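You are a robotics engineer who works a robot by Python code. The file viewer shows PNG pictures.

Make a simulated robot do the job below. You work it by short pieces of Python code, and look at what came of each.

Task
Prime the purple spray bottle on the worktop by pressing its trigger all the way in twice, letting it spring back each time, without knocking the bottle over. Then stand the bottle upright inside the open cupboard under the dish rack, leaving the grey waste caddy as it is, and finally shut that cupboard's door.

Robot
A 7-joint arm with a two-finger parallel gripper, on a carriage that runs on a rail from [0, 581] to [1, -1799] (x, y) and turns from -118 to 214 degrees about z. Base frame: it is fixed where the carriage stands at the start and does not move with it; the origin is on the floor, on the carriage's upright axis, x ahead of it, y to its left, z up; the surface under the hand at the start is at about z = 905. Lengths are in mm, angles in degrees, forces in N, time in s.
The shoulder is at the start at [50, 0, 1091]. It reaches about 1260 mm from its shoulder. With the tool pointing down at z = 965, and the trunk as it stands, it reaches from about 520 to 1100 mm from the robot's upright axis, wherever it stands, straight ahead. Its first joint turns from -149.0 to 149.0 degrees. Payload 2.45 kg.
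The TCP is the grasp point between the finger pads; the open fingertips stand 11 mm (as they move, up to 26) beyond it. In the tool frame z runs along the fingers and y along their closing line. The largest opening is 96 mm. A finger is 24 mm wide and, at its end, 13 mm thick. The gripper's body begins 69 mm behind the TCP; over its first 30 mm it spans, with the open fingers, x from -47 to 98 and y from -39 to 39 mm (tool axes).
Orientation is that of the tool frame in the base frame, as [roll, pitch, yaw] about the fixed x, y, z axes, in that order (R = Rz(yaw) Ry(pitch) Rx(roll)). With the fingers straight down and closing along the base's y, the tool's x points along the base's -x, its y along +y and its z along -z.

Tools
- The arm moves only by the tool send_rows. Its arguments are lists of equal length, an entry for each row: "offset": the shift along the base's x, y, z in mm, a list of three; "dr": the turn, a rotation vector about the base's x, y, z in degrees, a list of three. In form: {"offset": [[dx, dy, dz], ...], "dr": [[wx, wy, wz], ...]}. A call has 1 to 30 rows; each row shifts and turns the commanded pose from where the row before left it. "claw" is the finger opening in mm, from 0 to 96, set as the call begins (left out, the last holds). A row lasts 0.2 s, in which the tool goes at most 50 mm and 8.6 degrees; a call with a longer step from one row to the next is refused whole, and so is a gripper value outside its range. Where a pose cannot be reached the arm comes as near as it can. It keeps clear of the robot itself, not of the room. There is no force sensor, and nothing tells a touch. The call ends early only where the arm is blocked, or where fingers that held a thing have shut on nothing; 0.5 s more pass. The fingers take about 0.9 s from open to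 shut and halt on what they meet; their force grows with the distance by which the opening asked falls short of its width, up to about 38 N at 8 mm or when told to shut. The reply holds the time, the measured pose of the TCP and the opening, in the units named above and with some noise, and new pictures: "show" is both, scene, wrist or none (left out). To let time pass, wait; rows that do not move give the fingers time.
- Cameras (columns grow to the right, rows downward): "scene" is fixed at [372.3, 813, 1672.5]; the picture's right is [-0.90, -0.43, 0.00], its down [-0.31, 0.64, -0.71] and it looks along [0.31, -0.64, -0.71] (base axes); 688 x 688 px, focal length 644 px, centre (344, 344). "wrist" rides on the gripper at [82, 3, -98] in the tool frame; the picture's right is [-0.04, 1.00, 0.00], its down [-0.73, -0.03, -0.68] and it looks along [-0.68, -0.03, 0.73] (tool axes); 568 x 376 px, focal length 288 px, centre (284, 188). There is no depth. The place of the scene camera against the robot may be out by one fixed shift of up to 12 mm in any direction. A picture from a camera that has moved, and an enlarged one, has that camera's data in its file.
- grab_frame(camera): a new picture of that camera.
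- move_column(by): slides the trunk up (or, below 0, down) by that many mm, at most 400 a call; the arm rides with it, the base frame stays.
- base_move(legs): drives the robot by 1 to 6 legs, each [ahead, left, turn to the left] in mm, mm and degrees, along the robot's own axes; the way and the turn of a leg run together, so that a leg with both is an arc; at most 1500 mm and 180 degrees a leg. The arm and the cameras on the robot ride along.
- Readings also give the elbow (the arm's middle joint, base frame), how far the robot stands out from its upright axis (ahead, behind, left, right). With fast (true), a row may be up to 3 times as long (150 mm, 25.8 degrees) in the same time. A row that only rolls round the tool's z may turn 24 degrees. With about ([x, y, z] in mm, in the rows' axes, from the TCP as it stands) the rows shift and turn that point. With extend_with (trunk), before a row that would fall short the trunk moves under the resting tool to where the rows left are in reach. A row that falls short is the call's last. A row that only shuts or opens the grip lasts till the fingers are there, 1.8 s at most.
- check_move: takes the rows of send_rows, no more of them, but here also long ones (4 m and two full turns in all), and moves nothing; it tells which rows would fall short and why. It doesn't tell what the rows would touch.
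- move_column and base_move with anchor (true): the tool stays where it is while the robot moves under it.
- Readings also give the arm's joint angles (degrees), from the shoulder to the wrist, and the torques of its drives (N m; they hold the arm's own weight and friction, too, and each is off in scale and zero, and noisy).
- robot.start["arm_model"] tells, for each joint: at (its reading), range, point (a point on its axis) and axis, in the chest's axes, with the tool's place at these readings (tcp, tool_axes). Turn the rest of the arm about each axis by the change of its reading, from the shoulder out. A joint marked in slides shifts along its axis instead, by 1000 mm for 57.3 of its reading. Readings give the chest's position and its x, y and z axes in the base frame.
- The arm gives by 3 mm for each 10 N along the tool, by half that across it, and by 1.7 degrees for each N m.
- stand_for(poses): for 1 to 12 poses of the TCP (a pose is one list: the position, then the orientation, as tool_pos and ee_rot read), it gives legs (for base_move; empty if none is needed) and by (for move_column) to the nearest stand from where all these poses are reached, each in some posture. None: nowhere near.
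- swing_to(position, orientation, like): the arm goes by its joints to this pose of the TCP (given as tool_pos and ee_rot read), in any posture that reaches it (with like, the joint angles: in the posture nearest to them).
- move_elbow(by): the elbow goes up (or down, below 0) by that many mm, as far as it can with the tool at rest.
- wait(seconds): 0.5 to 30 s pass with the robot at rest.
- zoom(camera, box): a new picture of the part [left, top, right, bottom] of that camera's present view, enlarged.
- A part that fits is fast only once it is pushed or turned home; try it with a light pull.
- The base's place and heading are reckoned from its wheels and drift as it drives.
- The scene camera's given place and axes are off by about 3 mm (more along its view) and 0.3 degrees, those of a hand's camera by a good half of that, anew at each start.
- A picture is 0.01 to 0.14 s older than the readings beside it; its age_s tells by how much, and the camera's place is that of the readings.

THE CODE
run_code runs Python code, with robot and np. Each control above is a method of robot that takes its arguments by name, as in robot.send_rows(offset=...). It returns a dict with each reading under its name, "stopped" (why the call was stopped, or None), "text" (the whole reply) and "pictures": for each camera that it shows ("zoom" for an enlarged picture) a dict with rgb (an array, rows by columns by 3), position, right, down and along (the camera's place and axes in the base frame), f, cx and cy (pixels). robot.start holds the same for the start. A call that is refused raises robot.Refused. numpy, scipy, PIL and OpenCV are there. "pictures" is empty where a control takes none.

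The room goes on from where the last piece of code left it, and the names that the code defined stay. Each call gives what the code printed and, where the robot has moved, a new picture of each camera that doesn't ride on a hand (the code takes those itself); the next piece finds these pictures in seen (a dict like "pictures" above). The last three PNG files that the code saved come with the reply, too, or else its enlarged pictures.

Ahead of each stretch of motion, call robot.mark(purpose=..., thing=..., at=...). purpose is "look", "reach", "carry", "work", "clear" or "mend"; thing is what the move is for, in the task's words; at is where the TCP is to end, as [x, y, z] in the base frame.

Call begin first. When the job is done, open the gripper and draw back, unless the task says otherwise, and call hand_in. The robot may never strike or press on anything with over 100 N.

Request:
begin()

```text
The code runs in /workdir/runs/start0.
time: 0.0
tool_pos: [909.6, -96.9, 1241.7]
ee_rot: [179.9, 0.0, -179.9]
gripper_width: 96.1
joint angles: [6.5, 113.0, 13.7, 13.7, 0.0, -113.0, -6.5]
joint torques: [2.12, 28.65, 13.32, 13.2, -0.03, 0.2, -0.05]
elbow: [817.4, -88.1, 1421.2]
trunk travel left (down, up): [-596.0, 114.0]
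robot x, y, heading: [0.3, -0.1, 0.1]
stands out: [955.0, 218.0, 791.0, 2009.0]
chest position: [-1.2, 0.2, 1090.9]
chest axes: [[1.0, 0.0, 0.0], [0.0, 1.0, 0.0], [0.0, 0.0, 1.0]]
at 0 s; pictures: scene
```

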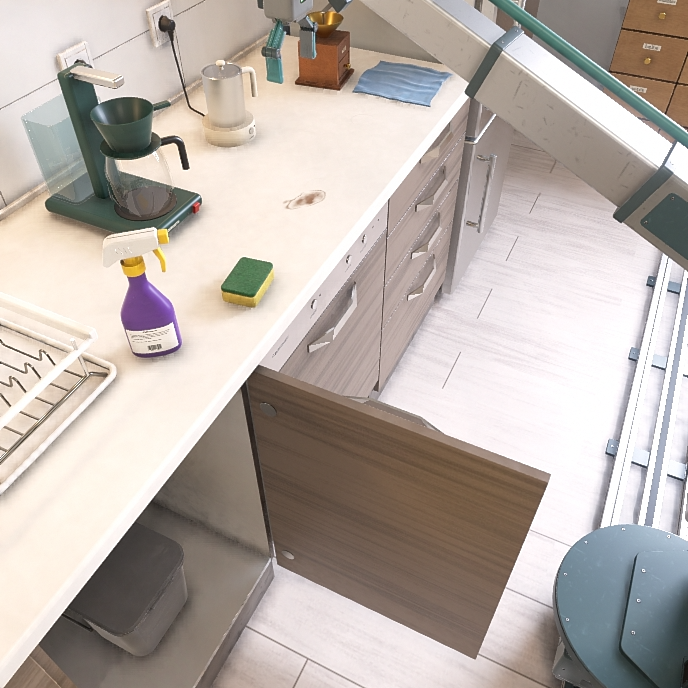

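```python
import json
from PIL import Image
s=robot.start
for k,v in s.items():
    if k!='pictures': print(k, v)
for k,p in s['pictures'].items():
    print(k,{a:b for a,b in p.items() if a!='rgb'})
w=robot.grab_frame(camera='wrist')
p=w['pictures']['wrist'];print({a:b for a,b in p.items() if a!='rgb'})
W0=p
Image.fromarray(p['rgb']).resize((1136,752),Image.LANCZOS).save('w0.png')
z=robot.zoom(camera='scene',box=[70,210,230,370])
Z0=z['pictures']['zoom'];print({a:b for a,b in Z0.items() if a!='rgb'},Z0['rgb'].shape)
Image.fromarray(Z0['rgb']).save('z0.png')
z=robot.zoom(camera='scene',box=[0,350,338,688])
Z1=z['pictures']['zoom']
Image.fromarray(Z1['rgb']).save('z1.png')
```

```text
stopped None
text time: 0.0
tool_pos: [909.6, -96.9, 1241.7]
ee_rot: [179.9, 0.0, -179.9]
gripper_width: 96.1
joint angles: [6.5, 113.0, 13.7, 13.7, 0.0, -113.0, -6.5]
joint torques: [2.12, 28.65, 13.32, 13.2, -0.03, 0.2, -0.05]
elbow: [817.4, -88.1, 1421.2]
trunk travel left (down, up): [-596.0, 114.0]
robot x, y, heading: [0.3, -0.1, 0.1]
stands out: [955.0, 218.0, 791.0, 2009.0]
chest position: [-1.2, 0.2, 1090.9]
chest axes: [[1.0, 0.0, 0.0], [0.0, 1.0, 0.0], [0.0, 0.0, 1.0]]
time 0.0
tool_pos [909.6, -96.9, 1241.7]
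ee_rot [179.9, 0.0, -179.9]
gripper_width 96.1
joint angles [6.5, 113.0, 13.7, 13.7, 0.0, -113.0, -6.5]
joint torques [2.12, 28.65, 13.32, 13.2, -0.03, 0.2, -0.05]
elbow [817.4, -88.1, 1421.2]
trunk travel left (down, up) [-596.0, 114.0]
robot x, y, heading [0.3, -0.1, 0.1]
stands out [955.0, 218.0, 791.0, 2009.0]
chest position [-1.2, 0.2, 1090.9]
chest axes [[1.0, 0.0, 0.0], [0.0, 1.0, 0.0], [0.0, 0.0, 1.0]]
arm_model {'at': [6.45, 113.04, 13.71, 13.71, -0.01, -113.04, -6.45], 'range': [[-147.0, 147.0], [38.0, 138.0], [0.0, 17.0], [0.0, 17.0], [-164.0, 164.0], [-115.0, 115.0], [-172.0, 172.0]], 'point': [[50.0, 0.0, -130.0], [50.0, 0.0, 0.0], [579.7, -59.9, 226.7], [816.7, -86.7, 328.1], [816.7, -86.7, 328.1], [908.2, -97.0, 367.3], [908.2, -97.0, 302.3]], 'axis': [[0.0, 0.0, -1.0], [-0.1124, -0.9937, 0.0], [0.9144, -0.1034, 0.3913], [0.9144, -0.1034, 0.3913], [0.9144, -0.1034, 0.3913], [-0.1124, -0.9937, 0.0001], [0.0, -0.0001, -1.0]], 'slides': [False, False, True, True, False, False, False], 'tcp': [908.2, -97.1, 150.7], 'tool_axes': [[-1.0, 0.0, 0.0], [0.0, 1.0, -0.0001], [0.0, -0.0001, -1.0]]}
scene {'position': array([ 372.3,  813. , 1672.5]), 'right': array([-0.9006, -0.4347,  0.    ]), 'down': array([-0.3082,  0.6385, -0.7052]), 'along': array([ 0.3066, -0.6351, -0.709 ]), 'f': 644.1, 'cx': 344.0, 'cy': 344.0, 'age_s': 0.066}
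wrist {'position': array([ 826.5,  -93. , 1339.5]), 'right': array([ 3.950e-02,  9.992e-01, -4.000e-04]), 'down': array([ 0.7342, -0.0288,  0.6783]), 'along': array([ 0.6778, -0.0271, -0.7347]), 'f': 288.5, 'cx': 284.0, 'cy': 188.0, 'age_s': 0.035}
{'position': array([ 826.5,  -93. , 1339.5]), 'right': array([ 3.950e-02,  9.992e-01, -4.000e-04]), 'down': array([ 0.7342, -0.0288,  0.6783]), 'along': array([ 0.6778, -0.0271, -0.7347]), 'f': 288.5, 'cx': 284.0, 'cy': 188.0, 'age_s': 0.035}
{'position': array([ 372.3,  813. , 1672.5]), 'right': array([-0.9006, -0.4347,  0.    ]), 'down': array([-0.3082,  0.6385, -0.7052]), 'along': array([ 0.3066, -0.6351, -0.709 ]), 'f': 2769.8, 'cx': 1178.2, 'cy': 576.2, 'age_s': 0.066} (688, 688, 3)
at 0 s; pictures: w0.png, z0.png, z1.png
```

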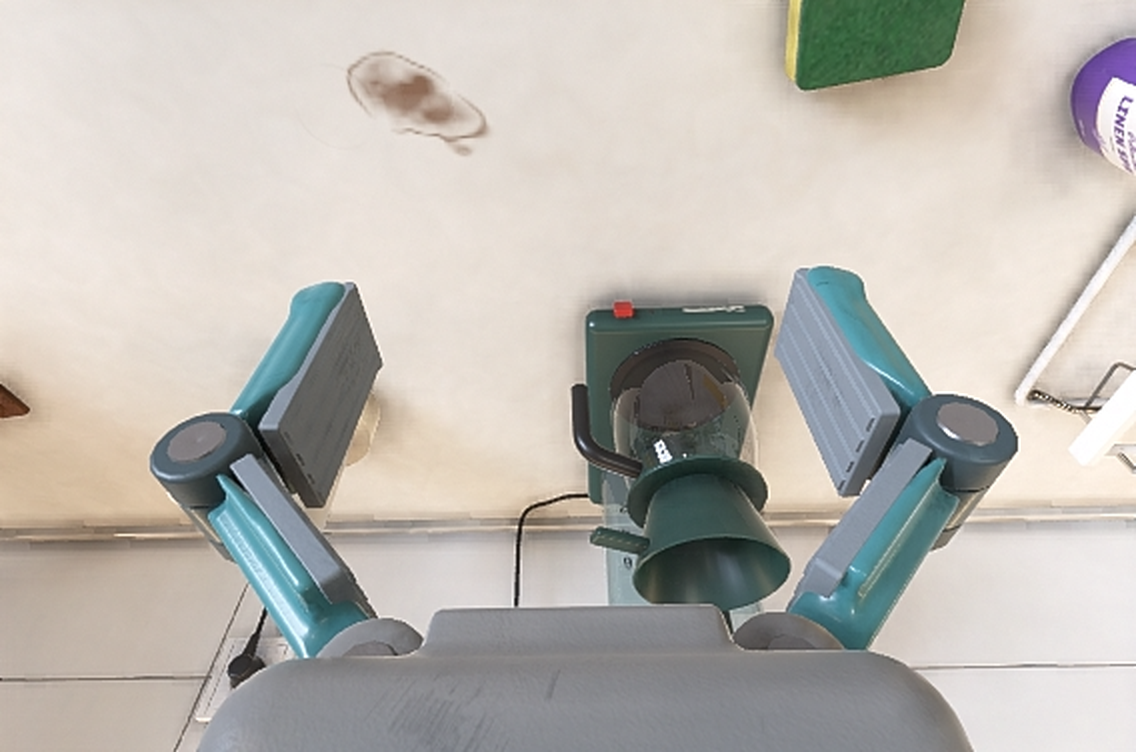

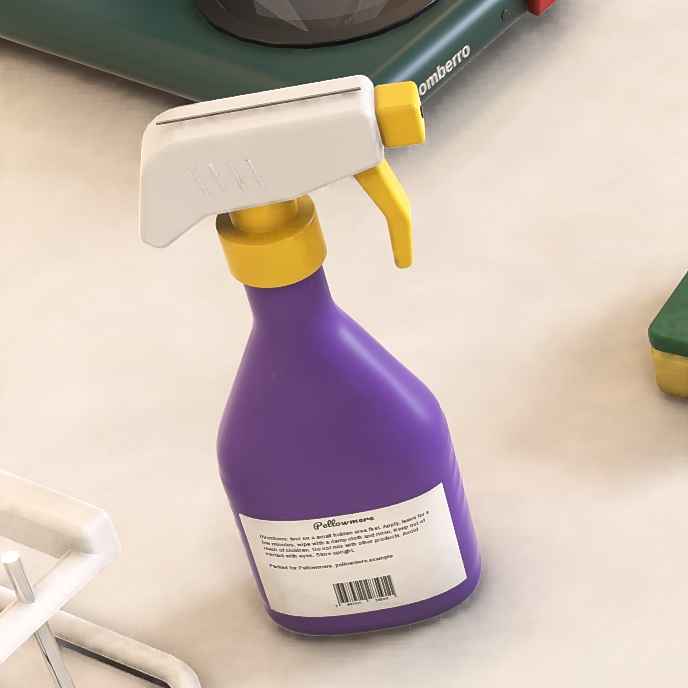

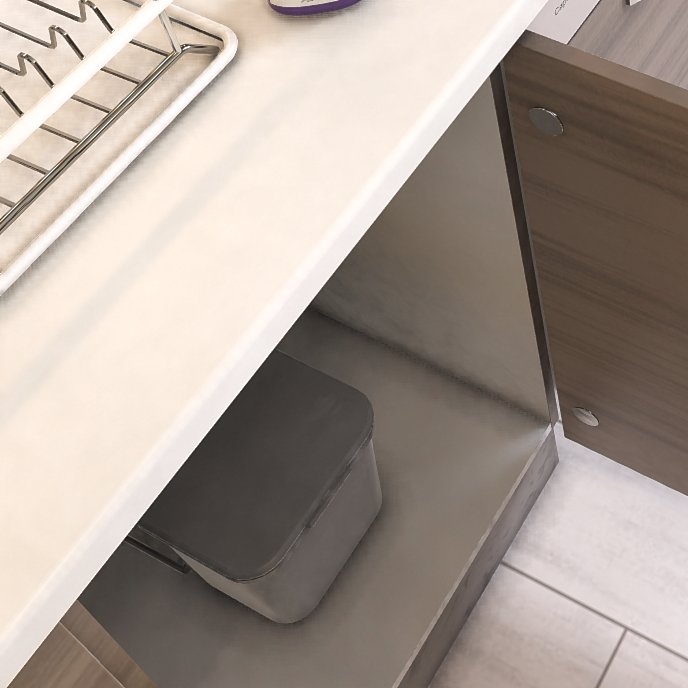

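```python
from scipy.spatial.transform import Rotation as Rot
np.set_printoptions(precision=1,suppress=True,linewidth=160)
S=robot.start['pictures']['scene']
def ray(p,u,v):
    d=np.array(p['along'])+(u-p['cx'])/p['f']*np.array(p['right'])+(v-p['cy'])/p['f']*np.array(p['down'])
    return np.array(p['position'],float),d/np.linalg.norm(d)
def hit(p,u,v,val,ax=2):
    o,d=ray(p,u,v); return o+d*(val-o[ax])/d[ax]
def proj(p,X):
    X=np.asarray(X,float)-p['position']; z=X@p['along']
    return np.stack([p['cx']+p['f']*(X@p['right'])/z,p['cy']+p['f']*(X@p['down'])/z],-1)
def tri(*obs):
    A=np.zeros((3,3));b=np.zeros(3);rs=[]
    for p,u,v in obs:
        o,d=ray(p,u,v);M=np.eye(3)-np.outer(d,d);A+=M;b+=M@o;rs.append((o,M))
    X=np.linalg.solve(A,b);return X,[round(float(np.linalg.norm(M@(X-o))),1) for o,M in rs]
print('edge',[hit(S,*q,905) for q in [(0,663),(243,362),(464,92)]])
print('stain',tri((S,308,199),(W0,405/2,92/2)))
print('bottle base',[hit(Z0,*q,905) for q in [(275,620),(300,634),(370,632),(440,615),(475,592)]])
for nm,box in dict(a=[200,320,340,460],b=[440,420,600,688],c=[190,230,300,340]).items():
    z=robot.zoom(camera='scene',box=box)['pictures']['zoom'];globals()['Z'+nm]=z
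    Image.fromarray(z['rgb']).save(f'z{nm}.png');print(z['rgb'].shape)
```

```text
edge [array([832.8, 750.1, 905. ]), array([834.9, 234.7, 905. ]), array([ 832. , -898.7,  905. ])]
stain (array([ 945.4, -205.4,  930.2]), [2.0, 2.0])
bottle base [array([1006.8,  298. ,  905. ]), array([993.5, 299.8, 905. ]), array([970. , 287.3, 905. ]), array([951.3, 268.2, 905. ]), array([946.5, 252.1, 905. ])]
(688, 688, 3)
(688, 688, 3)
(688, 688, 3)
at 0 s; pictures: za.png, zb.png, zc.png
```

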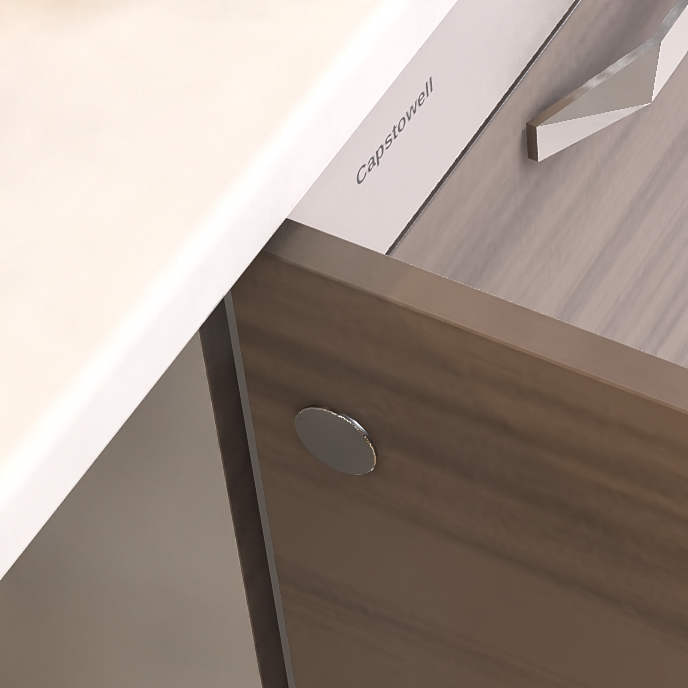

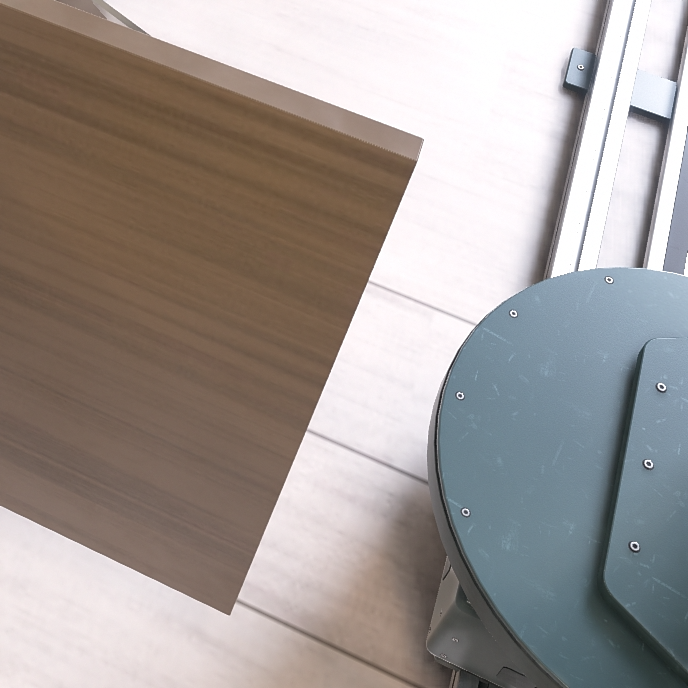

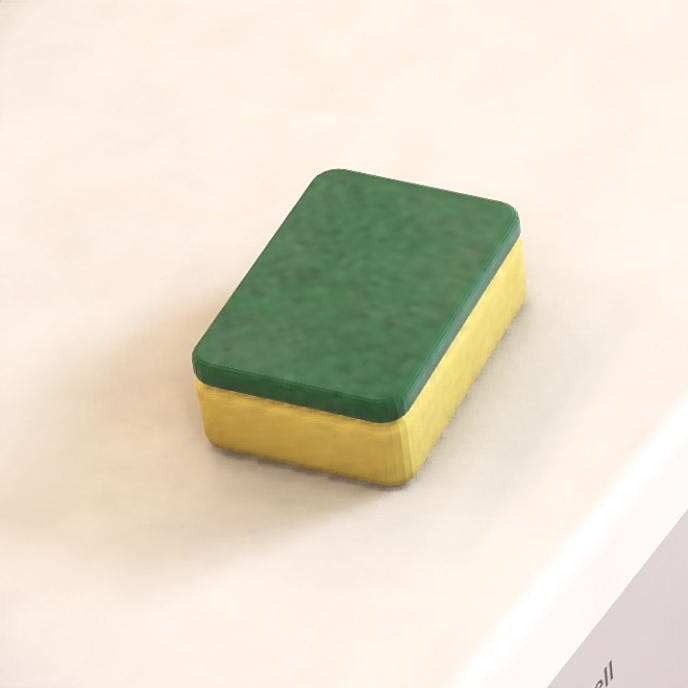

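```python
def zm(cam,box,name=None):
    z=robot.zoom(camera=cam,box=box)['pictures']['zoom']
    if name: Image.fromarray(z['rgb']).save(name+'.png')
    return z
A1=zm('scene',[180,140,340,300],'a1')
A2=zm('wrist',[150,0,400,165],'a2');print(A2['rgb'].shape)
A3=zm('scene',[240,0,360,120],'a3')
```

```text
(376, 568, 3)
at 0 s; pictures: a1.png, a2.png, a3.png
```

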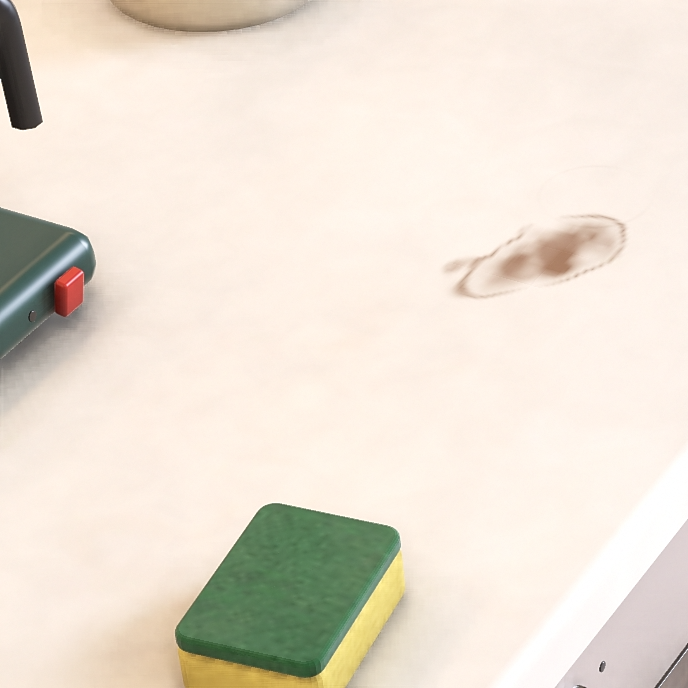

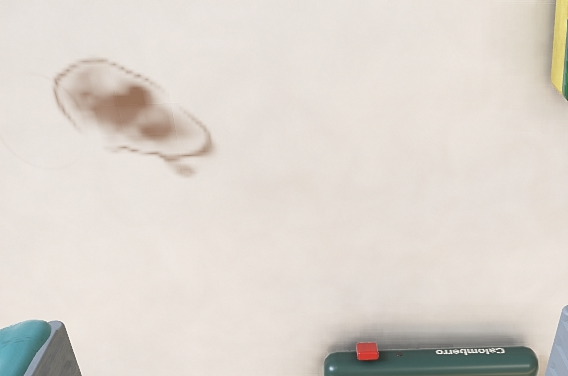

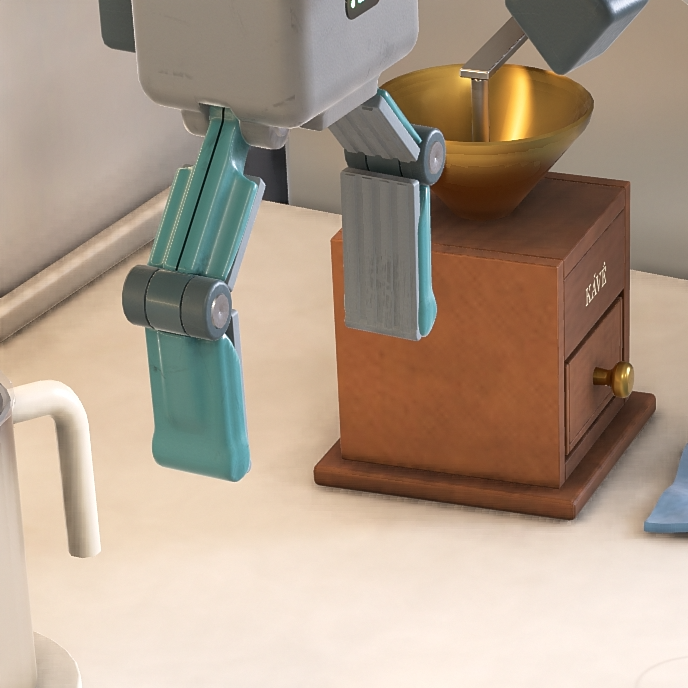

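```python
print(tri((A1,454,266),(A2,185,170)), hit(A1,454,266,905),hit(A2,185,170,905))
print(tri((A1,513,267),(A2,154,124)), hit(A1,513,267,905),hit(A2,154,124,905))
print('switch',tri((A1,69,277),(A2,368,355)))
print('finger far pad tip', proj(A3,[[909.6-12,-96.9-48,1241.7-11],[909.6+12,-96.9-48,1241.7-11]]))
print('finger near pad tip', proj(A3,[[909.6-12,-96.9+48,1241.7-11],[909.6+12,-96.9+48,1241.7-11]]))
print('sponge', tri((Zc,330,168),(W0,803/2,90/2)))
print('W fingers',2*proj(W0,[[909.6-12,-96.9-48,1241.7-11],[909.6+12,-96.9-48,1241.7-11],[909.6-12,-96.9+48,1241.7-11],[909.6+12,-96.9+48,1241.7-11]]))
A4=zm('wrist',[380,0,568,125],'a4')
```

```text
(array([ 983. , -173.6,  931.3]), [0.4, 0.4]) [1005.1 -208.6  905. ] [ 992.6 -178.9  905. ]
(array([ 956.8, -187.4,  929.8]), [1.7, 1.7]) [ 978.1 -220.6  905. ] [ 963.  -193.7  905. ]
switch (array([1118.4,  -57.2,  952.3]), [3.7, 3.7])
finger far pad tip [[402.9 396.5]
 [331.  382.1]]
finger near pad tip [[240.6 524. ]
 [165.5 507.8]]
sponge (array([945.3,  48.7, 954.5]), [0.2, 0.2])
W fingers [[349.7 286.5]
 [377.8 366.2]
 [781.3 272.1]
 [760.9 354.9]]
at 0 s; pictures: a4.png
```

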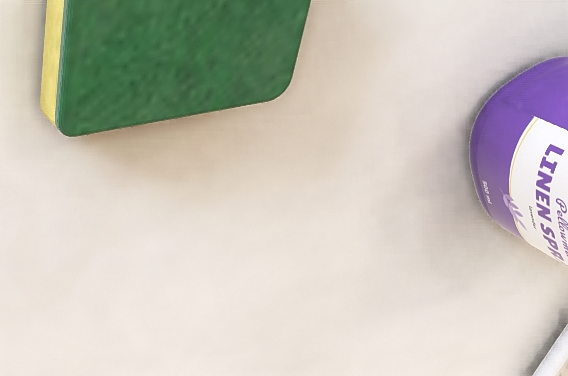

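```python
from scipy.optimize import least_squares
def corr(p,c):
    q=dict(p);R=Rot.from_rotvec(np.radians(c[3:6])).as_matrix()
    q['position']=np.array(p['position'])+c[:3]
    for k in('right','down','along'): q[k]=R@np.array(p[k])
    return q
known=[(A3,(419,340),[897.6,-144.9,1230.7]),(A3,(346,326),[921.6,-144.9,1230.7]),(A3,(252,468),[897.6,-48.9,1230.7])]
pairs=[((A1,454,266),(A2,185,170),1),((A1,513,267),(A2,154,124),1),((Zc,330,168),(A4,70,136),0),((A1,69,277),(A2,368,355),0)]
def res(x):
    c=x[:6];cw=x[6:12];zt=x[12];r=[]
    for p,uv,X in known:
        q=corr(p,c);r+=list((proj(q,X)-uv)/p['f']*1085/1.0)
    for a,b,on in pairs:
        qa=corr(a[0],c);qb=corr(b[0],cw)
        o1,d1=ray(qa,*a[1:]);o2,d2=ray(qb,*b[1:]);n=np.cross(d1,d2);n/=np.linalg.norm(n)
        r.append((o1-o2)@n/1.5)
        if on: r.append((tri((qa,*a[1:]),(qb,*b[1:]))[0][2]-zt)/1.5)
    r+=list(c[:3]/7.5)+list(c[3:]/0.3)+list(cw[:3]/2)+list(cw[3:]/0.2)+[(zt-905)/3]
    return r
f=least_squares(res,np.r_[np.zeros(12),905]);np.set_printoptions(precision=2);print(f.x,f.fun)
C=f.x[:6]
Sc=corr(S,C);Z0c=corr(Z0,C);Z1c=corr(Z1,C);Zac=corr(Za,C);Zbc=corr(Zb,C)
np.set_printoptions(precision=1)
zt=f.x[12]
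print('edge',[hit(Sc,*q,zt) for q in [(0,663),(243,362),(464,92)]])
print('bottle base',[hit(Z0c,*q,zt) for q in [(275,620),(300,634),(370,632),(440,615),(475,592)]])
print('bottle base w',[hit(A4,*q,zt) for q in [(471,150),(476,190),(490,220),(482,105),(520,237)]])
```

```text
[  3.69   5.04  -6.5    0.33   0.2   -0.05   0.44   0.18  -0.54  -0.03  -0.05   0.16 905.73] [-0.62  0.19 -0.46  0.08  0.82 -0.12 -0.52  0.74  2.07 -0.62 -1.56  0.21  0.49  0.67 -0.87  1.09  0.66 -0.15  0.22  0.09 -0.27 -0.15 -0.27  0.79  0.24]
edge [array([828.3, 759.9, 905.7]), array([828.2, 252.8, 905.7]), array([ 820.7, -848.9,  905.7])]
bottle base [array([997.4, 315.1, 905.7]), array([984.2, 316.8, 905.7]), array([961.1, 304.5, 905.7]), array([942.7, 285.8, 905.7]), array([938. , 270. , 905.7])]
bottle base w [array([974.1, 258.4, 905.7]), array([993. , 271. , 905.7]), array([1008.1,  286. ,  905.7]), array([954.5, 252.8, 905.7]), array([1017.4,  305.9,  905.7])]
at 0 s; pictures: none, as the robot has not moved
```

```python
def hitplane(p,u,v,P,n):
    o,d=ray(p,u,v);return o+d*((np.array(P)-o)@n)/(d@n)
B=np.array([976,286,905.7])
for ang in (32,38,44):
    a=np.radians(ang);fw=-np.array([np.cos(a),np.sin(a),0]);n=np.array([-np.sin(a),np.cos(a),0])
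    print(ang)
    for nm,q,off in [('groove back',(157,123),12),('groove front',(360,89),12),('trig tip',(403,267),4),('trig knee',(400,212),4),('trig root',(370,172),4),('nozzle',(423,118),0),('collar bot',(279,287),17),('collar top',(272,246),17),('collar L',(216,228),0),('collar R',(316,208),0),('neckL',(247,300),0),('neckR',(327,285),0),('tail',(152,247),13),('label tl',(238,514),20),('label tr',(442,483),20),('label bl',(272,611),20),('label br',(467,578),20),('shL',(217,450),0),('shR',(440,405),0)]:
        X=hitplane(Z0c,*q,B+n*off,n);print('  ',nm,round((X-B)@fw,1),round(X[2]-B[2],1))
# door
for z in (860,865,870): print('door top',z,hit(Zac,266,251,z),hit(Zac,688,412,z),hit(Zbc,417,161,z),hit(Zbc,424,139,z))
for z in (90,100,110,120): print('door bottom',z,hit(Zbc,230,614,z),hit(Z1c,565,436,z),'floor corner',hit(Z1c,551,424,z),hit(Z1c,394,686,z))
```

```text
32
   groove back -18.9 228.1
   groove front 46.8 236.2
   trig tip 44.2 156.9
   trig knee 47.8 180.3
   trig root 41.3 197.6
   nozzle 61.7 215.0
   collar bot 5.2 162.2
   collar top 6.8 179.7
   collar L -14.6 175.7
   collar R 19.8 181.3
   neckL -11.8 144.0
   neckR 16.3 148.2
   tail -32.8 179.5
   label tl -31.7 62.3
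   label tr 42.3 70.1
   label bl -31.2 11.6
   label br 42.4 21.1
   shL -38.4 76.0
   shR 43.8 89.8
38
   groove back -19.6 229.5
   groove front 44.7 233.0
   trig tip 42.9 153.4
   trig knee 46.5 176.6
   trig root 40.1 194.5
   nozzle 60.7 210.5
   collar bot 3.3 161.9
   collar top 4.9 179.2
   collar L -14.2 176.9
   collar R 19.3 179.8
   neckL -11.5 145.0
   neckR 15.9 146.8
   tail -33.2 182.1
   label tl -32.8 65.4
   label tr 39.4 66.2
   label bl -32.4 14.9
   label br 39.5 16.9
   shL -37.3 79.5
   shR 43.0 85.9
44
   groove back -20.5 230.9
   groove front 43.1 229.9
   trig tip 42.1 149.9
   trig knee 45.7 173.1
   trig root 39.4 191.5
   nozzle 60.3 206.1
   collar bot 1.5 161.7
   collar top 3.1 178.9
   collar L -14.0 177.9
   collar R 19.1 178.3
   neckL -11.3 145.9
   neckR 15.7 145.6
   tail -33.9 184.7
   label tl -34.3 68.5
   label tr 37.0 62.6
   label bl -33.9 18.2
   label br 37.1 13.0
   shL -36.6 82.8
   shR 42.6 82.1
door top 860 [827.5 228.4 860. ] [666.2 229.3 860. ] [330.2 230.  860. ] [330.  213.8 860. ]
door top 865 [824.7 232.1 865. ] [664.4 232.9 865. ] [330.5 233.7 865. ] [330.3 217.5 865. ]
door top 870 [821.9 235.7 870. ] [662.6 236.6 870. ] [330.8 237.3 870. ] [330.6 221.3 870. ]
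door bottom 90 [328.  213.1  90. ] [856.4 211.5  90. ] floor corner [880.3 205.4  90. ] [881.9 545.9  90. ]
door bottom 100 [328.3 217.  100. ] [853.3 215.4 100. ] floor corner [877.1 209.2 100. ] [878.7 547.6 100. ]
door bottom 110 [328.6 220.8 110. ] [850.3 219.2 110. ] floor corner [873.9 213.1 110. ] [875.5 549.4 110. ]
door bottom 120 [328.9 224.7 120. ] [847.2 223.1 120. ] floor corner [870.7 217.  120. ] [872.3 551.1 120. ]
at 0 s; pictures: none, as the robot has not moved
```

```python
def zs(box,name=None,gam=1.0):
    z=corr(robot.zoom(camera='scene',box=box)['pictures']['zoom'],C)
    if name: Image.fromarray((255*(z['rgb']/255.)**gam).astype('uint8')).save(name+'.png')
    return z
B1=zs([200,520,315,635],'b1',0.7)
B2=zs([20,500,208,688],'b2',0.6)
B3=zs([92,212,182,302],'b3',1.4)
```

```text
at 0 s; pictures: b1.png, b2.png, b3.png
```

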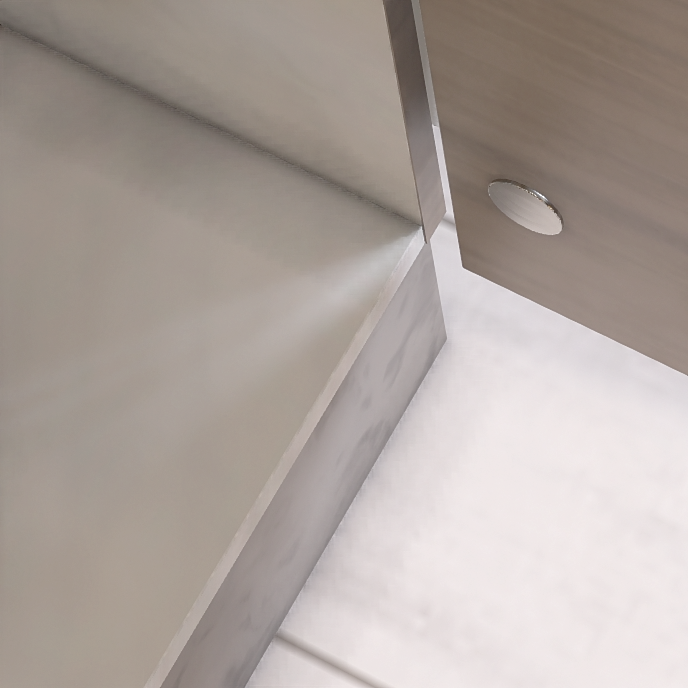

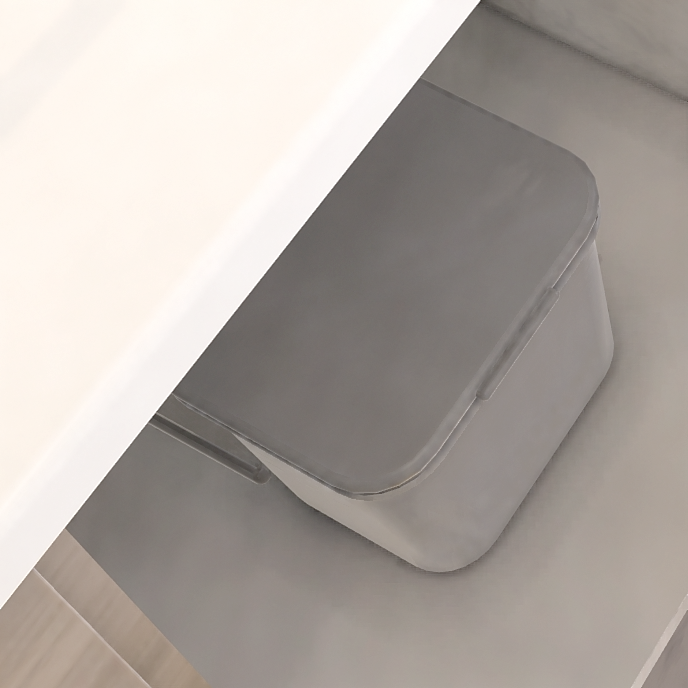

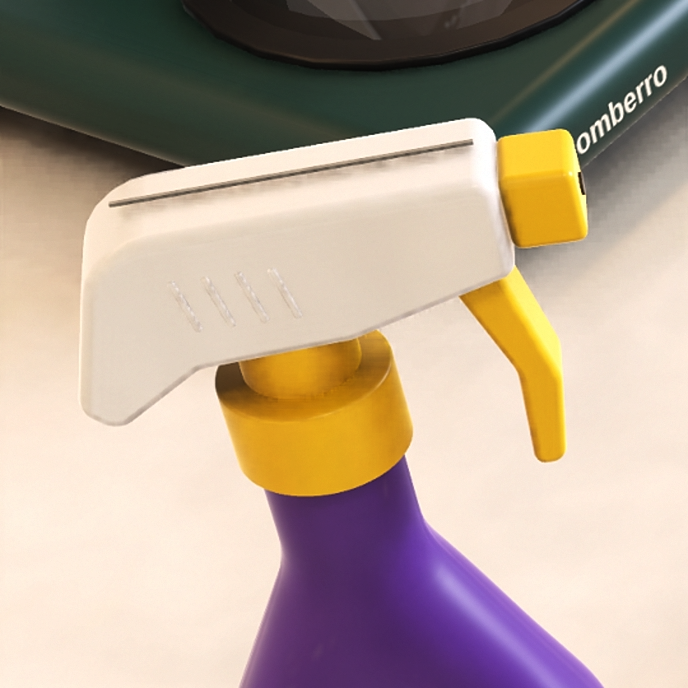

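```python
P=hit(B1,446,340,0);print('plinth foot',P,hit(B1,247,686,0))
print('plinth top',hit(B1,427,243,P[0],0),hit(B1,422,226,P[0],0))
for z in (110,120,130):
    print(z,'corner',hit(B1,422,226,z),'wall',hit(B1,0,25,z),'caddy',hit(B2,612,365,z),hit(B2,490,552,z),hit(B2,415,568,z),hit(B2,305,503,z))
print('caddy lid',[hit(B2,*q,300) for q in [(597,215),(570,152),(420,472),(340,492),(422,78)]])
print('left wall',hit(B2,68,530,870,0),hit(B2,208,687,870,0),hit(B2,68,530,850,0),hit(B2,208,687,850,0))
print('rack',[hit(Sc,*q,915) for q in [(116,372),(80,354),(0,490)]],[hit(Sc,93,332,z) for z in (970,1000,1020)])
AM=robot.start['arm_model']
def fk(q,chest=(0,0,1091),head=0):
    at=np.array(AM['at']);R=np.eye(3);t=np.zeros(3);pts=[]
    for i in range(7):
        ax=np.array(AM['axis'][i]);ax=ax/np.linalg.norm(ax);p=np.array(AM['point'][i]);d=q[i]-at[i]
        if AM['slides'][i]: Ri=np.eye(3);ti=ax*d*1000/57.3
        else: Ri=Rot.from_rotvec(ax*np.radians(d)).as_matrix();ti=p-Ri@p
        t=R@ti+t;R=R@Ri;pts.append(R@p+t)
    H=Rot.from_euler('z',head,degrees=True).as_matrix()
    return H@(R@np.array(AM['tcp'])+t)+chest,H@R@np.array(AM['tool_axes']).T,[H@p+chest for p in pts]
def ik(P,R,q0,chest=(0,0,1091),head=0):
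    def r(x):
        q=np.r_[x[:3],x[2:]];p,Rm,_=fk(q,chest,head)
        return np.r_[p-P,300*Rot.from_matrix(Rm@R.T).as_rotvec()]
    f=least_squares(r,np.r_[q0[:3],q0[4:]]);x=f.x
    return np.r_[x[:3],x[2:]]
def toolR(yaw,pitch,up=True):
    y,p=np.radians([yaw,pitch]);z=np.array([np.cos(y)*np.cos(p),np.sin(y)*np.cos(p),-np.sin(p)])
    x=np.array([np.cos(y)*np.sin(p),np.sin(y)*np.sin(p),np.cos(p)])*(1 if up else -1)
    return np.c_[x,np.cross(z,x),z]
q0=np.array(AM['at'])
for up in (True,False):
  for s in (1,-1):
    print(up,s,ik(np.array([965,277,1070]),toolR(-50,0,up),np.array([0,90,10,10,90*s,50,0]),(0,450,1091)))
```

```text
plinth foot [873.4 211.3   0. ] [873.2 378.    0. ]
plinth top [873.4 212.8  96.9] [873.4 214.1 115.1]
110 corner [875.  212.1 110. ] wall [1091.4  211.8  110. ] caddy [1003.1  393.8  110. ] [1002.5  525.4  110. ] [1039.   553.6  110. ] [1127.6  552.5  110. ]
120 corner [871.8 216.  120. ] wall [1086.8  215.7  120. ] caddy [999.1 396.5 120. ] [998.5 527.3 120. ] [1034.7  555.3  120. ] [1122.7  554.2  120. ]
130 corner [868.6 219.9 130. ] wall [1082.2  219.5  130. ] caddy [995.  399.2 130. ] [994.5 529.2 130. ] [1030.4  557.   130. ] [1117.9  555.9  130. ]
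caddy lid [array([989.1, 373.1, 300. ]), array([1028.9,  346.1,  300. ]), array([988.5, 543.3, 300. ]), array([1022.1,  571.6,  300. ]), array([1144.6,  345.4,  300. ])]
left wall [870.  712.4 788.3] [870.  713.5 616.1] [850.  716.7 823.8] [850.  717.8 658.6]
rack [array([990.5, 364.3, 915. ]), array([1068.2,  358.6,  915. ]), array([990.8, 599.7, 915. ])] [array([1031.9,  347.2,  970. ]), array([1003.6,  367.5, 1000. ]), array([ 984.8,  381. , 1020. ])]
True 1 [ 0.5 88.4  9.1  9.1 88.7 49.5 92. ]
True -1 [  0.5  88.5   9.1   9.1 -91.3 -49.5 -88. ]
False 1 [  0.5  88.4   9.1   9.1  88.7  49.5 -88. ]
False -1 [  0.5  88.5   9.1   9.1 -91.3 -49.5  92. ]
at 0 s; pictures: none, as the robot has not moved
```

```python
def show(r):
    global last
    last=r
    for k in ('stopped','time','tool_pos','ee_rot','gripper_width','joint angles','joint torques','robot x, y, heading','chest position'): print(k,r.get(k))
robot.mark(purpose='reach',thing='purple spray bottle trigger',at=[965,277,1070])
r=robot.base_move(legs=[[0,480,0]]);show(r)
W1=robot.grab_frame(camera='wrist')['pictures']['wrist']
def sv(p,name,k=2,gam=1.0):
    a=(255*(p['rgb']/255.)**gam).astype('uint8');Image.fromarray(a).resize((a.shape[1]*k,a.shape[0]*k),Image.LANCZOS).save(name+'.png')
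sv(W1,'w1')
```

```text
stopped None
time 3.1
tool_pos [907.1, 371.0, 1242.7]
ee_rot [180.0, 0.1, 179.1]
gripper_width 96.1
joint angles [6.5, 113.0, 13.7, 13.7, 0.0, -113.0, -6.5]
joint torques [1.82, 28.96, 13.78, 12.91, 0.04, 0.04, -0.09]
robot x, y, heading [-4.1, 480.7, -0.8]
chest position [0.1, 479.7, 1091.5]
at 3 s; pictures: scene, w1.png
```

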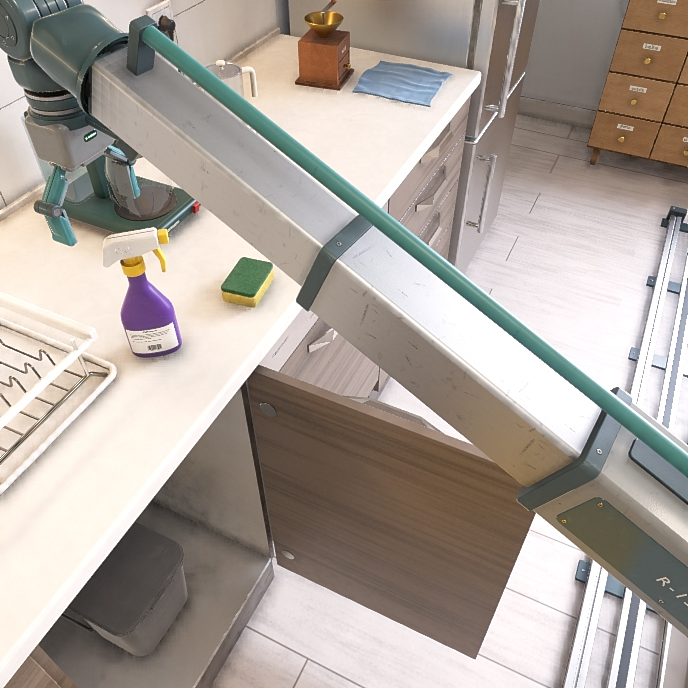

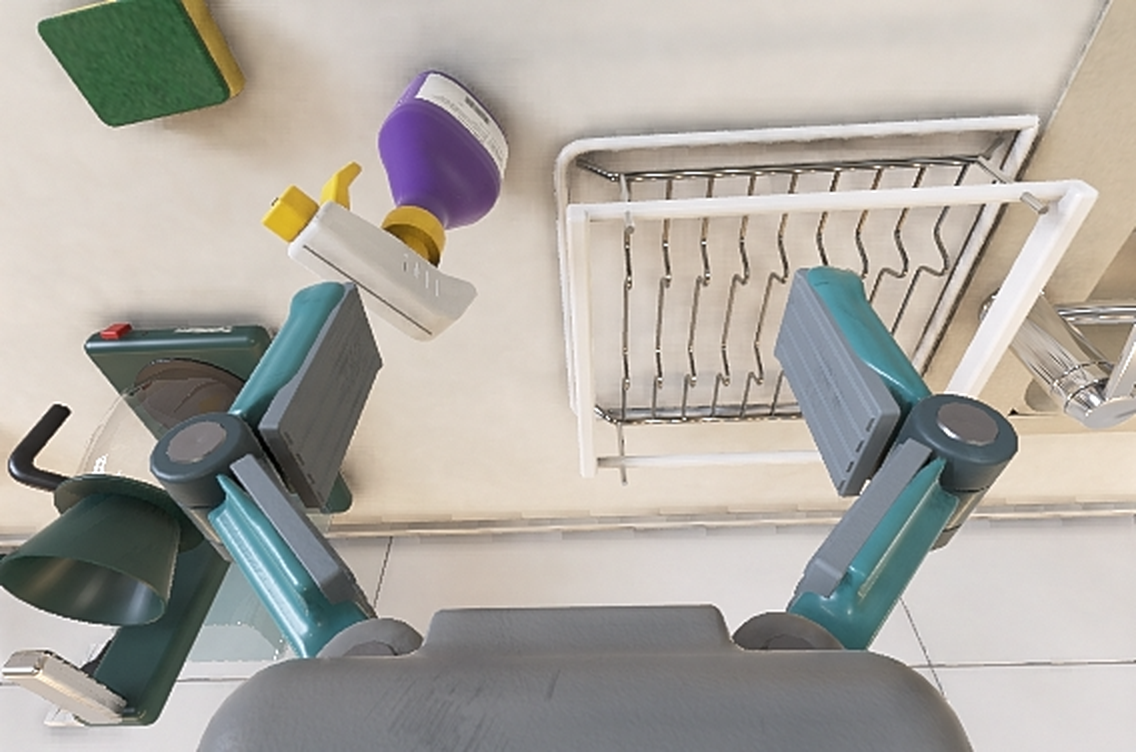

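```python
D1=zm('wrist',[110,70,270,176]);sv(D1,'d1',2,1.2)
D2raw=zm('scene',[20,120,160,260],'d2')
D3=zm('wrist',[0,0,284,188]);sv(D3,'d3',2)
print({a:b for a,b in D1.items() if a!='rgb'})
np.set_printoptions(precision=4)
for p in (W1,D1,D3): print(p['position'],p['along'],p['right'])
np.set_printoptions(precision=1)
print(last['text'])
```

```text
{'position': array([ 825.6,  374.4, 1339.6]), 'right': array([ 0.1,  1. , -0. ]), 'down': array([ 0.7, -0. ,  0.7]), 'along': array([ 0.7, -0. , -0.7]), 'f': 1023.3, 'cx': 617.4, 'cy': 418.6, 'age_s': 0.036}
[ 825.6  374.4 1339.6] [ 0.6782 -0.0373 -0.7339] [ 0.0541  0.9985 -0.0009]
[ 825.6  374.4 1339.6] [ 0.6782 -0.0373 -0.7339] [ 0.0541  0.9985 -0.0009]
[ 825.6  374.4 1339.6] [ 0.6782 -0.0373 -0.7339] [ 0.0541  0.9985 -0.0009]
time: 3.1
tool_pos: [907.1, 371.0, 1242.7]
ee_rot: [180.0, 0.1, 179.1]
gripper_width: 96.1
joint angles: [6.5, 113.0, 13.7, 13.7, 0.0, -113.0, -6.5]
joint torques: [1.82, 28.96, 13.78, 12.91, 0.04, 0.04, -0.09]
elbow: [816.0, 379.7, 1419.9]
trunk travel left (down, up): [-596.0, 114.0]
robot x, y, heading: [-4.1, 480.7, -0.8]
stands out: [955.0, 218.0, 329.0, 2491.0]
chest position: [0.1, 479.7, 1091.5]
chest axes: [[0.9999, -0.0148, -0.0001], [0.0148, 0.9999, -0.0002], [0.0001, 0.0002, 1.0]]
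at 3 s; pictures: d1.png, d2.png, d3.png
```

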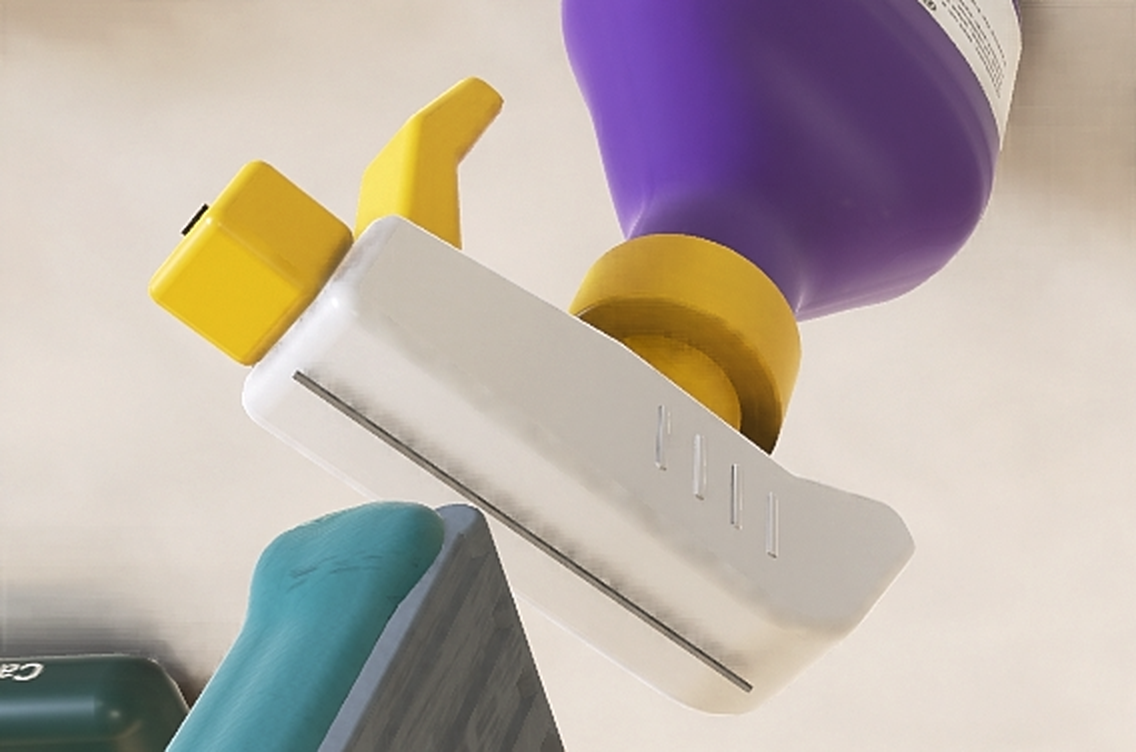

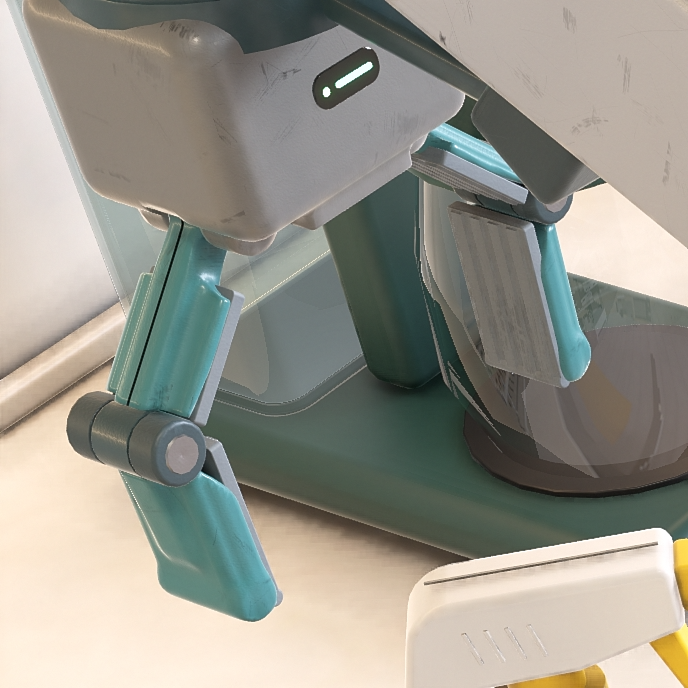

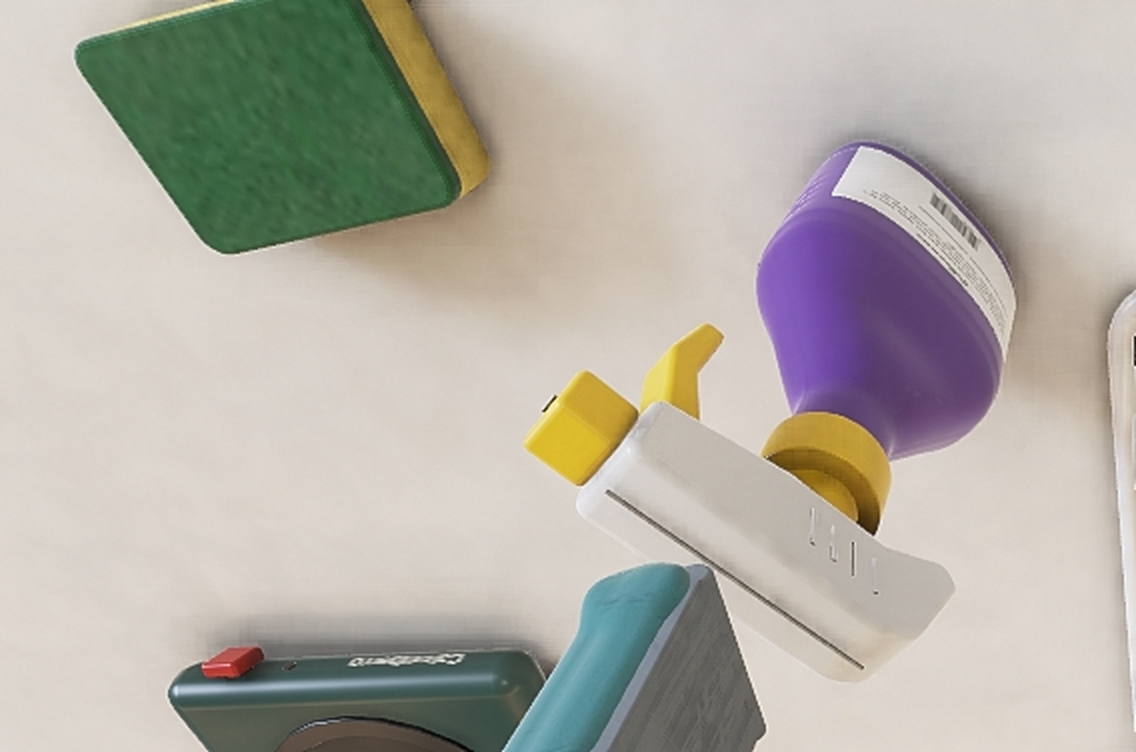

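```python
def uncorr(p):
    q=dict(p)
    for k in('position','right','down','along'): q[k]=S[k]
    return q
B1r,B2r,B3r=map(uncorr,(B1,B2,B3))
def pose(r): return np.array(r['tool_pos'],float),Rot.from_euler('xyz',r['ee_rot'],degrees=True).as_matrix()
P1,R1=pose(last)
def drift(p,d): # old stand -> present frame
    q=dict(p);R=Rot.from_euler('z',d[2],degrees=True).as_matrix()
    q['position']=R@np.array(p['position'])+[d[0],d[1],0]
    for k in('right','down','along'): q[k]=R@np.array(p[k])
    return q
known1=[(D2raw,(561,387),P1+R1@[12,-48,11]),(D2raw,(487,365),P1+R1@[-12,-48,11]),(D2raw,(284,603),P1+R1@[12,48,11])]
pairs1=[((B3r,108,205),(D1,752/2,689/2)),((B3r,473,142),(D1,295/2,374/2)),((B3r,582,183),(D1,195/2,220/2)),((B3r,549,460),(D1,487/2,88/2)),
 ((Z0,442,483),(D3,832/2,194/2)),((Z0,467,578),(D3,861/2,146/2)),((Zc,330,168),(D3,226/2,254/2)),((A1,32,316),(D3,290/2,666/2)),((B3r,172,282),(D1,772/2,556/2)),((B3r,272,268),(D1,661/2,469/2))]
def res(x):
    c=x[:6];cw=x[6:12];zt=x[12];d=x[13:16];r=[]
    Rd=Rot.from_euler('z',d[2],degrees=True).as_matrix()
    for p,uv,X in known:
        q=corr(p,c);r+=list((proj(q,Rd@X+[d[0],d[1],0])-uv)/p['f']*1085/1.0)
    for p,uv,X in known1:
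        q=corr(p,c);r+=list((proj(q,X)-uv)/p['f']*780/1.0)
    def pr(qa,a,qb,b):
        o1,d1=ray(qa,*a[1:]);o2,d2=ray(qb,*b[1:]);n=np.cross(d1,d2);n/=np.linalg.norm(n);return (o1-o2)@n
    for a,b,on in pairs:
        qa=corr(a[0],c);qb=drift(corr(b[0],cw),d);r.append(pr(qa,a,qb,b)/1.5)
        if on: r.append((tri((qa,*a[1:]),(qb,*b[1:]))[0][2]-zt)/1.5)
    T=[]
    for a,b in pairs1:
        qa=corr(a[0],c);qb=corr(b[0],cw);r.append(pr(qa,a,qb,b)/0.7);T.append(tri((qa,*a[1:]),(qb,*b[1:]))[0])
    r.append((T[0][2]-T[1][2])/0.5)
    r+=list(c[:3]/7.5)+list(c[3:]/0.3)+list(cw[:3]/2)+list(cw[3:]/0.2)+[(zt-905)/3]+list(d/[4,6,0.4])
    res.T=T
    return r
f=least_squares(res,np.r_[np.zeros(12),905,0,0,0]);np.set_printoptions(precision=2);print(f.x,f.fun);res(f.x)
np.set_printoptions(precision=1);print(np.array(res.T))
C=f.x[:6];CW=f.x[6:12]
g=res.T[0]-res.T[1];print('yaw',np.degrees(np.arctan2(g[1],g[0])))
```

```text
[  3.98   2.45  -7.91   0.53   0.06  -0.12   0.78  -0.86   0.41  -0.26  -0.12   0.26 904.73  -3.92   2.05   0.2 ] [-0.89 -0.28 -0.93 -0.32  0.62  0.12  0.41  0.62 -0.27  0.11  0.8  -0.35 -0.44  0.79  2.3  -0.83 -0.45  0.14 -1.53 -0.1   0.45  1.2   0.66  0.89 -2.6   0.89
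 -1.88 -1.33 -1.44  0.53  0.33 -1.05  1.76  0.21 -0.4   0.39 -0.43  0.2  -1.29 -0.59  1.29 -0.09 -0.98  0.34  0.49]
[[ 994.9  298.9 1125.5]
 [ 945.2  255.3 1126.2]
 [ 931.3  244.5 1114.3]
 [ 940.7  260.8 1056.5]
 [ 937.1  273.1  965.6]
 [ 937.2  273.1  915.9]
 [ 958.2   43.   924.8]
 [1160.9  -61.9  897.5]
 [ 980.5  302.7 1115.3]
 [ 967.   291.  1114.7]]
yaw 41.310307796111
at 3 s; pictures: none, as the robot has not moved
```

```python
def state(r=None):
    r=r or last
    return np.array(r['joint angles'],float),np.array(r['chest position'],float),r['robot x, y, heading'][2]
def rows(path,start):
    off=[];dr=[];P,R=start
    for p,r in path:
        off.append([float(v) for v in p-P]);dr.append([float(v) for v in np.degrees(Rot.from_matrix(r@R.T).as_rotvec())]);P,R=p,r
    return dict(offset=off,dr=dr)
def mx(rw): return len(rw['offset']),np.linalg.norm(rw['offset'],axis=1).max(),np.linalg.norm(rw['dr'],axis=1).max()
HAND=np.array([[x,y,z] for x in(-12,12) for y in(-62,-48,48,62) for z in(11,-10,-35)]+[[x,y,-38] for x in(-14,14) for y in(-72,72)]+[[x,y,z] for x in(-47,0,50,105) for y in(-39,0,39) for z in(-69,-100,-130)])
q,ch,hd=state();cur=pose(last)
print(fk(q,ch,hd)[0],cur[0])
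BA=np.array([978.3,284.3,0]);byaw=41.3
def axes(yaw):
    a=np.radians(yaw);return -np.array([np.cos(a),np.sin(a),0]),np.array([-np.sin(a),np.cos(a),0])
fw,n=axes(byaw)
Rp=toolR(byaw-90,0,False);Ppre=BA+fw*15+n*75+[0,0,1068]
q1=ik(Ppre,Rp,np.array([0,90,10,10,-90,-50,90]),ch,hd);print(q1)
def jpath(cur,P1,R1,qa,qb,N,ch,hd,bulge=np.zeros(3)):
    out=[];Ra=fk(qa,ch,hd)[1];e=Rot.from_matrix(cur[1]@Ra.T).as_rotvec()
    for i in range(1,N+1):
        t=i/N;R=Rot.from_rotvec(e*(1-t)).as_matrix()@fk(qa+(qb-qa)*t,ch,hd)[1]
        U,_,V=np.linalg.svd(R);R=U@V
        out.append((cur[0]+(P1-cur[0])*t+np.array(bulge)*4*t*(1-t),R if i<N else R1))
    return out
path=jpath(cur,Ppre,Rp,q,q1,16,ch,hd,[-15,17,0])
qq=q
for p,R in path:
    H=HAND@R.T+p-BA;qq=ik(p,R,qq,ch,hd)
    print(p,R[:,2],'side clearance',(H@n).min().round(),'zmin',H[:,2].min().round(),'xmax',(H[:,0].max()+BA[0]).round(),qq)
rw=rows(path,cur);print(mx(rw));print(robot.check_move(**rw)['text'])
```

```text
[ 906.7  369.2 1241.5] [ 907.1  371.  1242.7]
[ -1.9  88.2   7.6   7.6 -91.6 -49.9  92.4]
[ 904.2  372.5 1231.8] [ 0.  -0.1 -1. ] side clearance 61.0 zmin 1215.0 xmax 954.0 [   4.9  112.7   13.3   13.3   -5.8 -110.3    0.7]
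[ 901.8  373.4 1220.9] [ 0.1 -0.2 -1. ] side clearance 71.0 zmin 1198.0 xmax 954.0 [   3.5  112.1   12.8   12.8  -11.8 -107.5    7.4]
[ 899.9  373.8 1209.9] [ 0.1 -0.3 -1. ] side clearance 80.0 zmin 1182.0 xmax 953.0 [   2.   111.3   12.4   12.4  -17.8 -104.7   14. ]
[ 898.5  373.7 1199. ] [ 0.1 -0.4 -0.9] side clearance 87.0 zmin 1167.0 xmax 951.0 [   0.5  110.3   12.    12.   -23.8 -101.8   20.3]
[ 897.5  373.  1188.1] [ 0.1 -0.5 -0.9] side clearance 94.0 zmin 1153.0 xmax 948.0 [ -0.8 109.1  11.6  11.6 -29.8 -98.8  26.6]
[ 896.9  371.8 1177.2] [ 0.2 -0.6 -0.8] side clearance 99.0 zmin 1141.0 xmax 948.0 [ -2.1 107.7  11.2  11.2 -35.7 -95.6  32.6]
[ 896.9  370.1 1166.3] [ 0.2 -0.7 -0.7] side clearance 100.0 zmin 1130.0 xmax 952.0 [ -3.2 106.1  10.8  10.8 -41.6 -92.2  38.6]
[ 897.3  367.9 1155.3] [ 0.2 -0.7 -0.7] side clearance 93.0 zmin 1115.0 xmax 955.0 [ -4.1 104.4  10.4  10.4 -47.3 -88.6  44.5]
[ 898.2  365.1 1144.4] [ 0.3 -0.8 -0.6] side clearance 87.0 zmin 1091.0 xmax 958.0 [ -4.7 102.5  10.   10.  -52.9 -84.7  50.4]
[ 899.6  361.8 1133.5] [ 0.3 -0.8 -0.5] side clearance 82.0 zmin 1068.0 xmax 961.0 [ -5.2 100.5   9.6   9.6 -58.4 -80.6  56.2]
[ 901.4  357.9 1122.6] [ 0.4 -0.8 -0.4] side clearance 78.0 zmin 1047.0 xmax 963.0 [ -5.4  98.5   9.2   9.2 -63.9 -76.2  62. ]
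[ 903.7  353.6 1111.7] [ 0.4 -0.9 -0.3] side clearance 74.0 zmin 1027.0 xmax 965.0 [ -5.3  96.3   8.9   8.9 -69.2 -71.5  67.8]
[ 906.4  348.7 1100.8] [ 0.5 -0.9 -0.2] side clearance 71.0 zmin 1009.0 xmax 967.0 [ -4.9  94.2   8.5   8.5 -74.6 -66.5  73.8]
[ 909.7  343.2 1089.8] [ 0.5 -0.8 -0.1] side clearance 69.0 zmin 993.0 xmax 969.0 [ -4.2  92.1   8.2   8.2 -80.1 -61.2  79.8]
[ 913.4  337.2 1078.9] [ 0.6 -0.8 -0.1] side clearance 66.0 zmin 977.0 xmax 970.0 [ -3.2  90.1   7.9   7.9 -85.7 -55.7  86. ]
[ 917.5  330.7 1068. ] [ 0.7 -0.8 -0. ] side clearance 64.0 zmin 963.0 xmax 971.0 [ -1.9  88.2   7.6   7.6 -91.6 -49.9  92.4]
(16, np.float64(13.373177284360509), np.float64(9.627928063629959))
every row is in reach
at 3 s; pictures: scene
```

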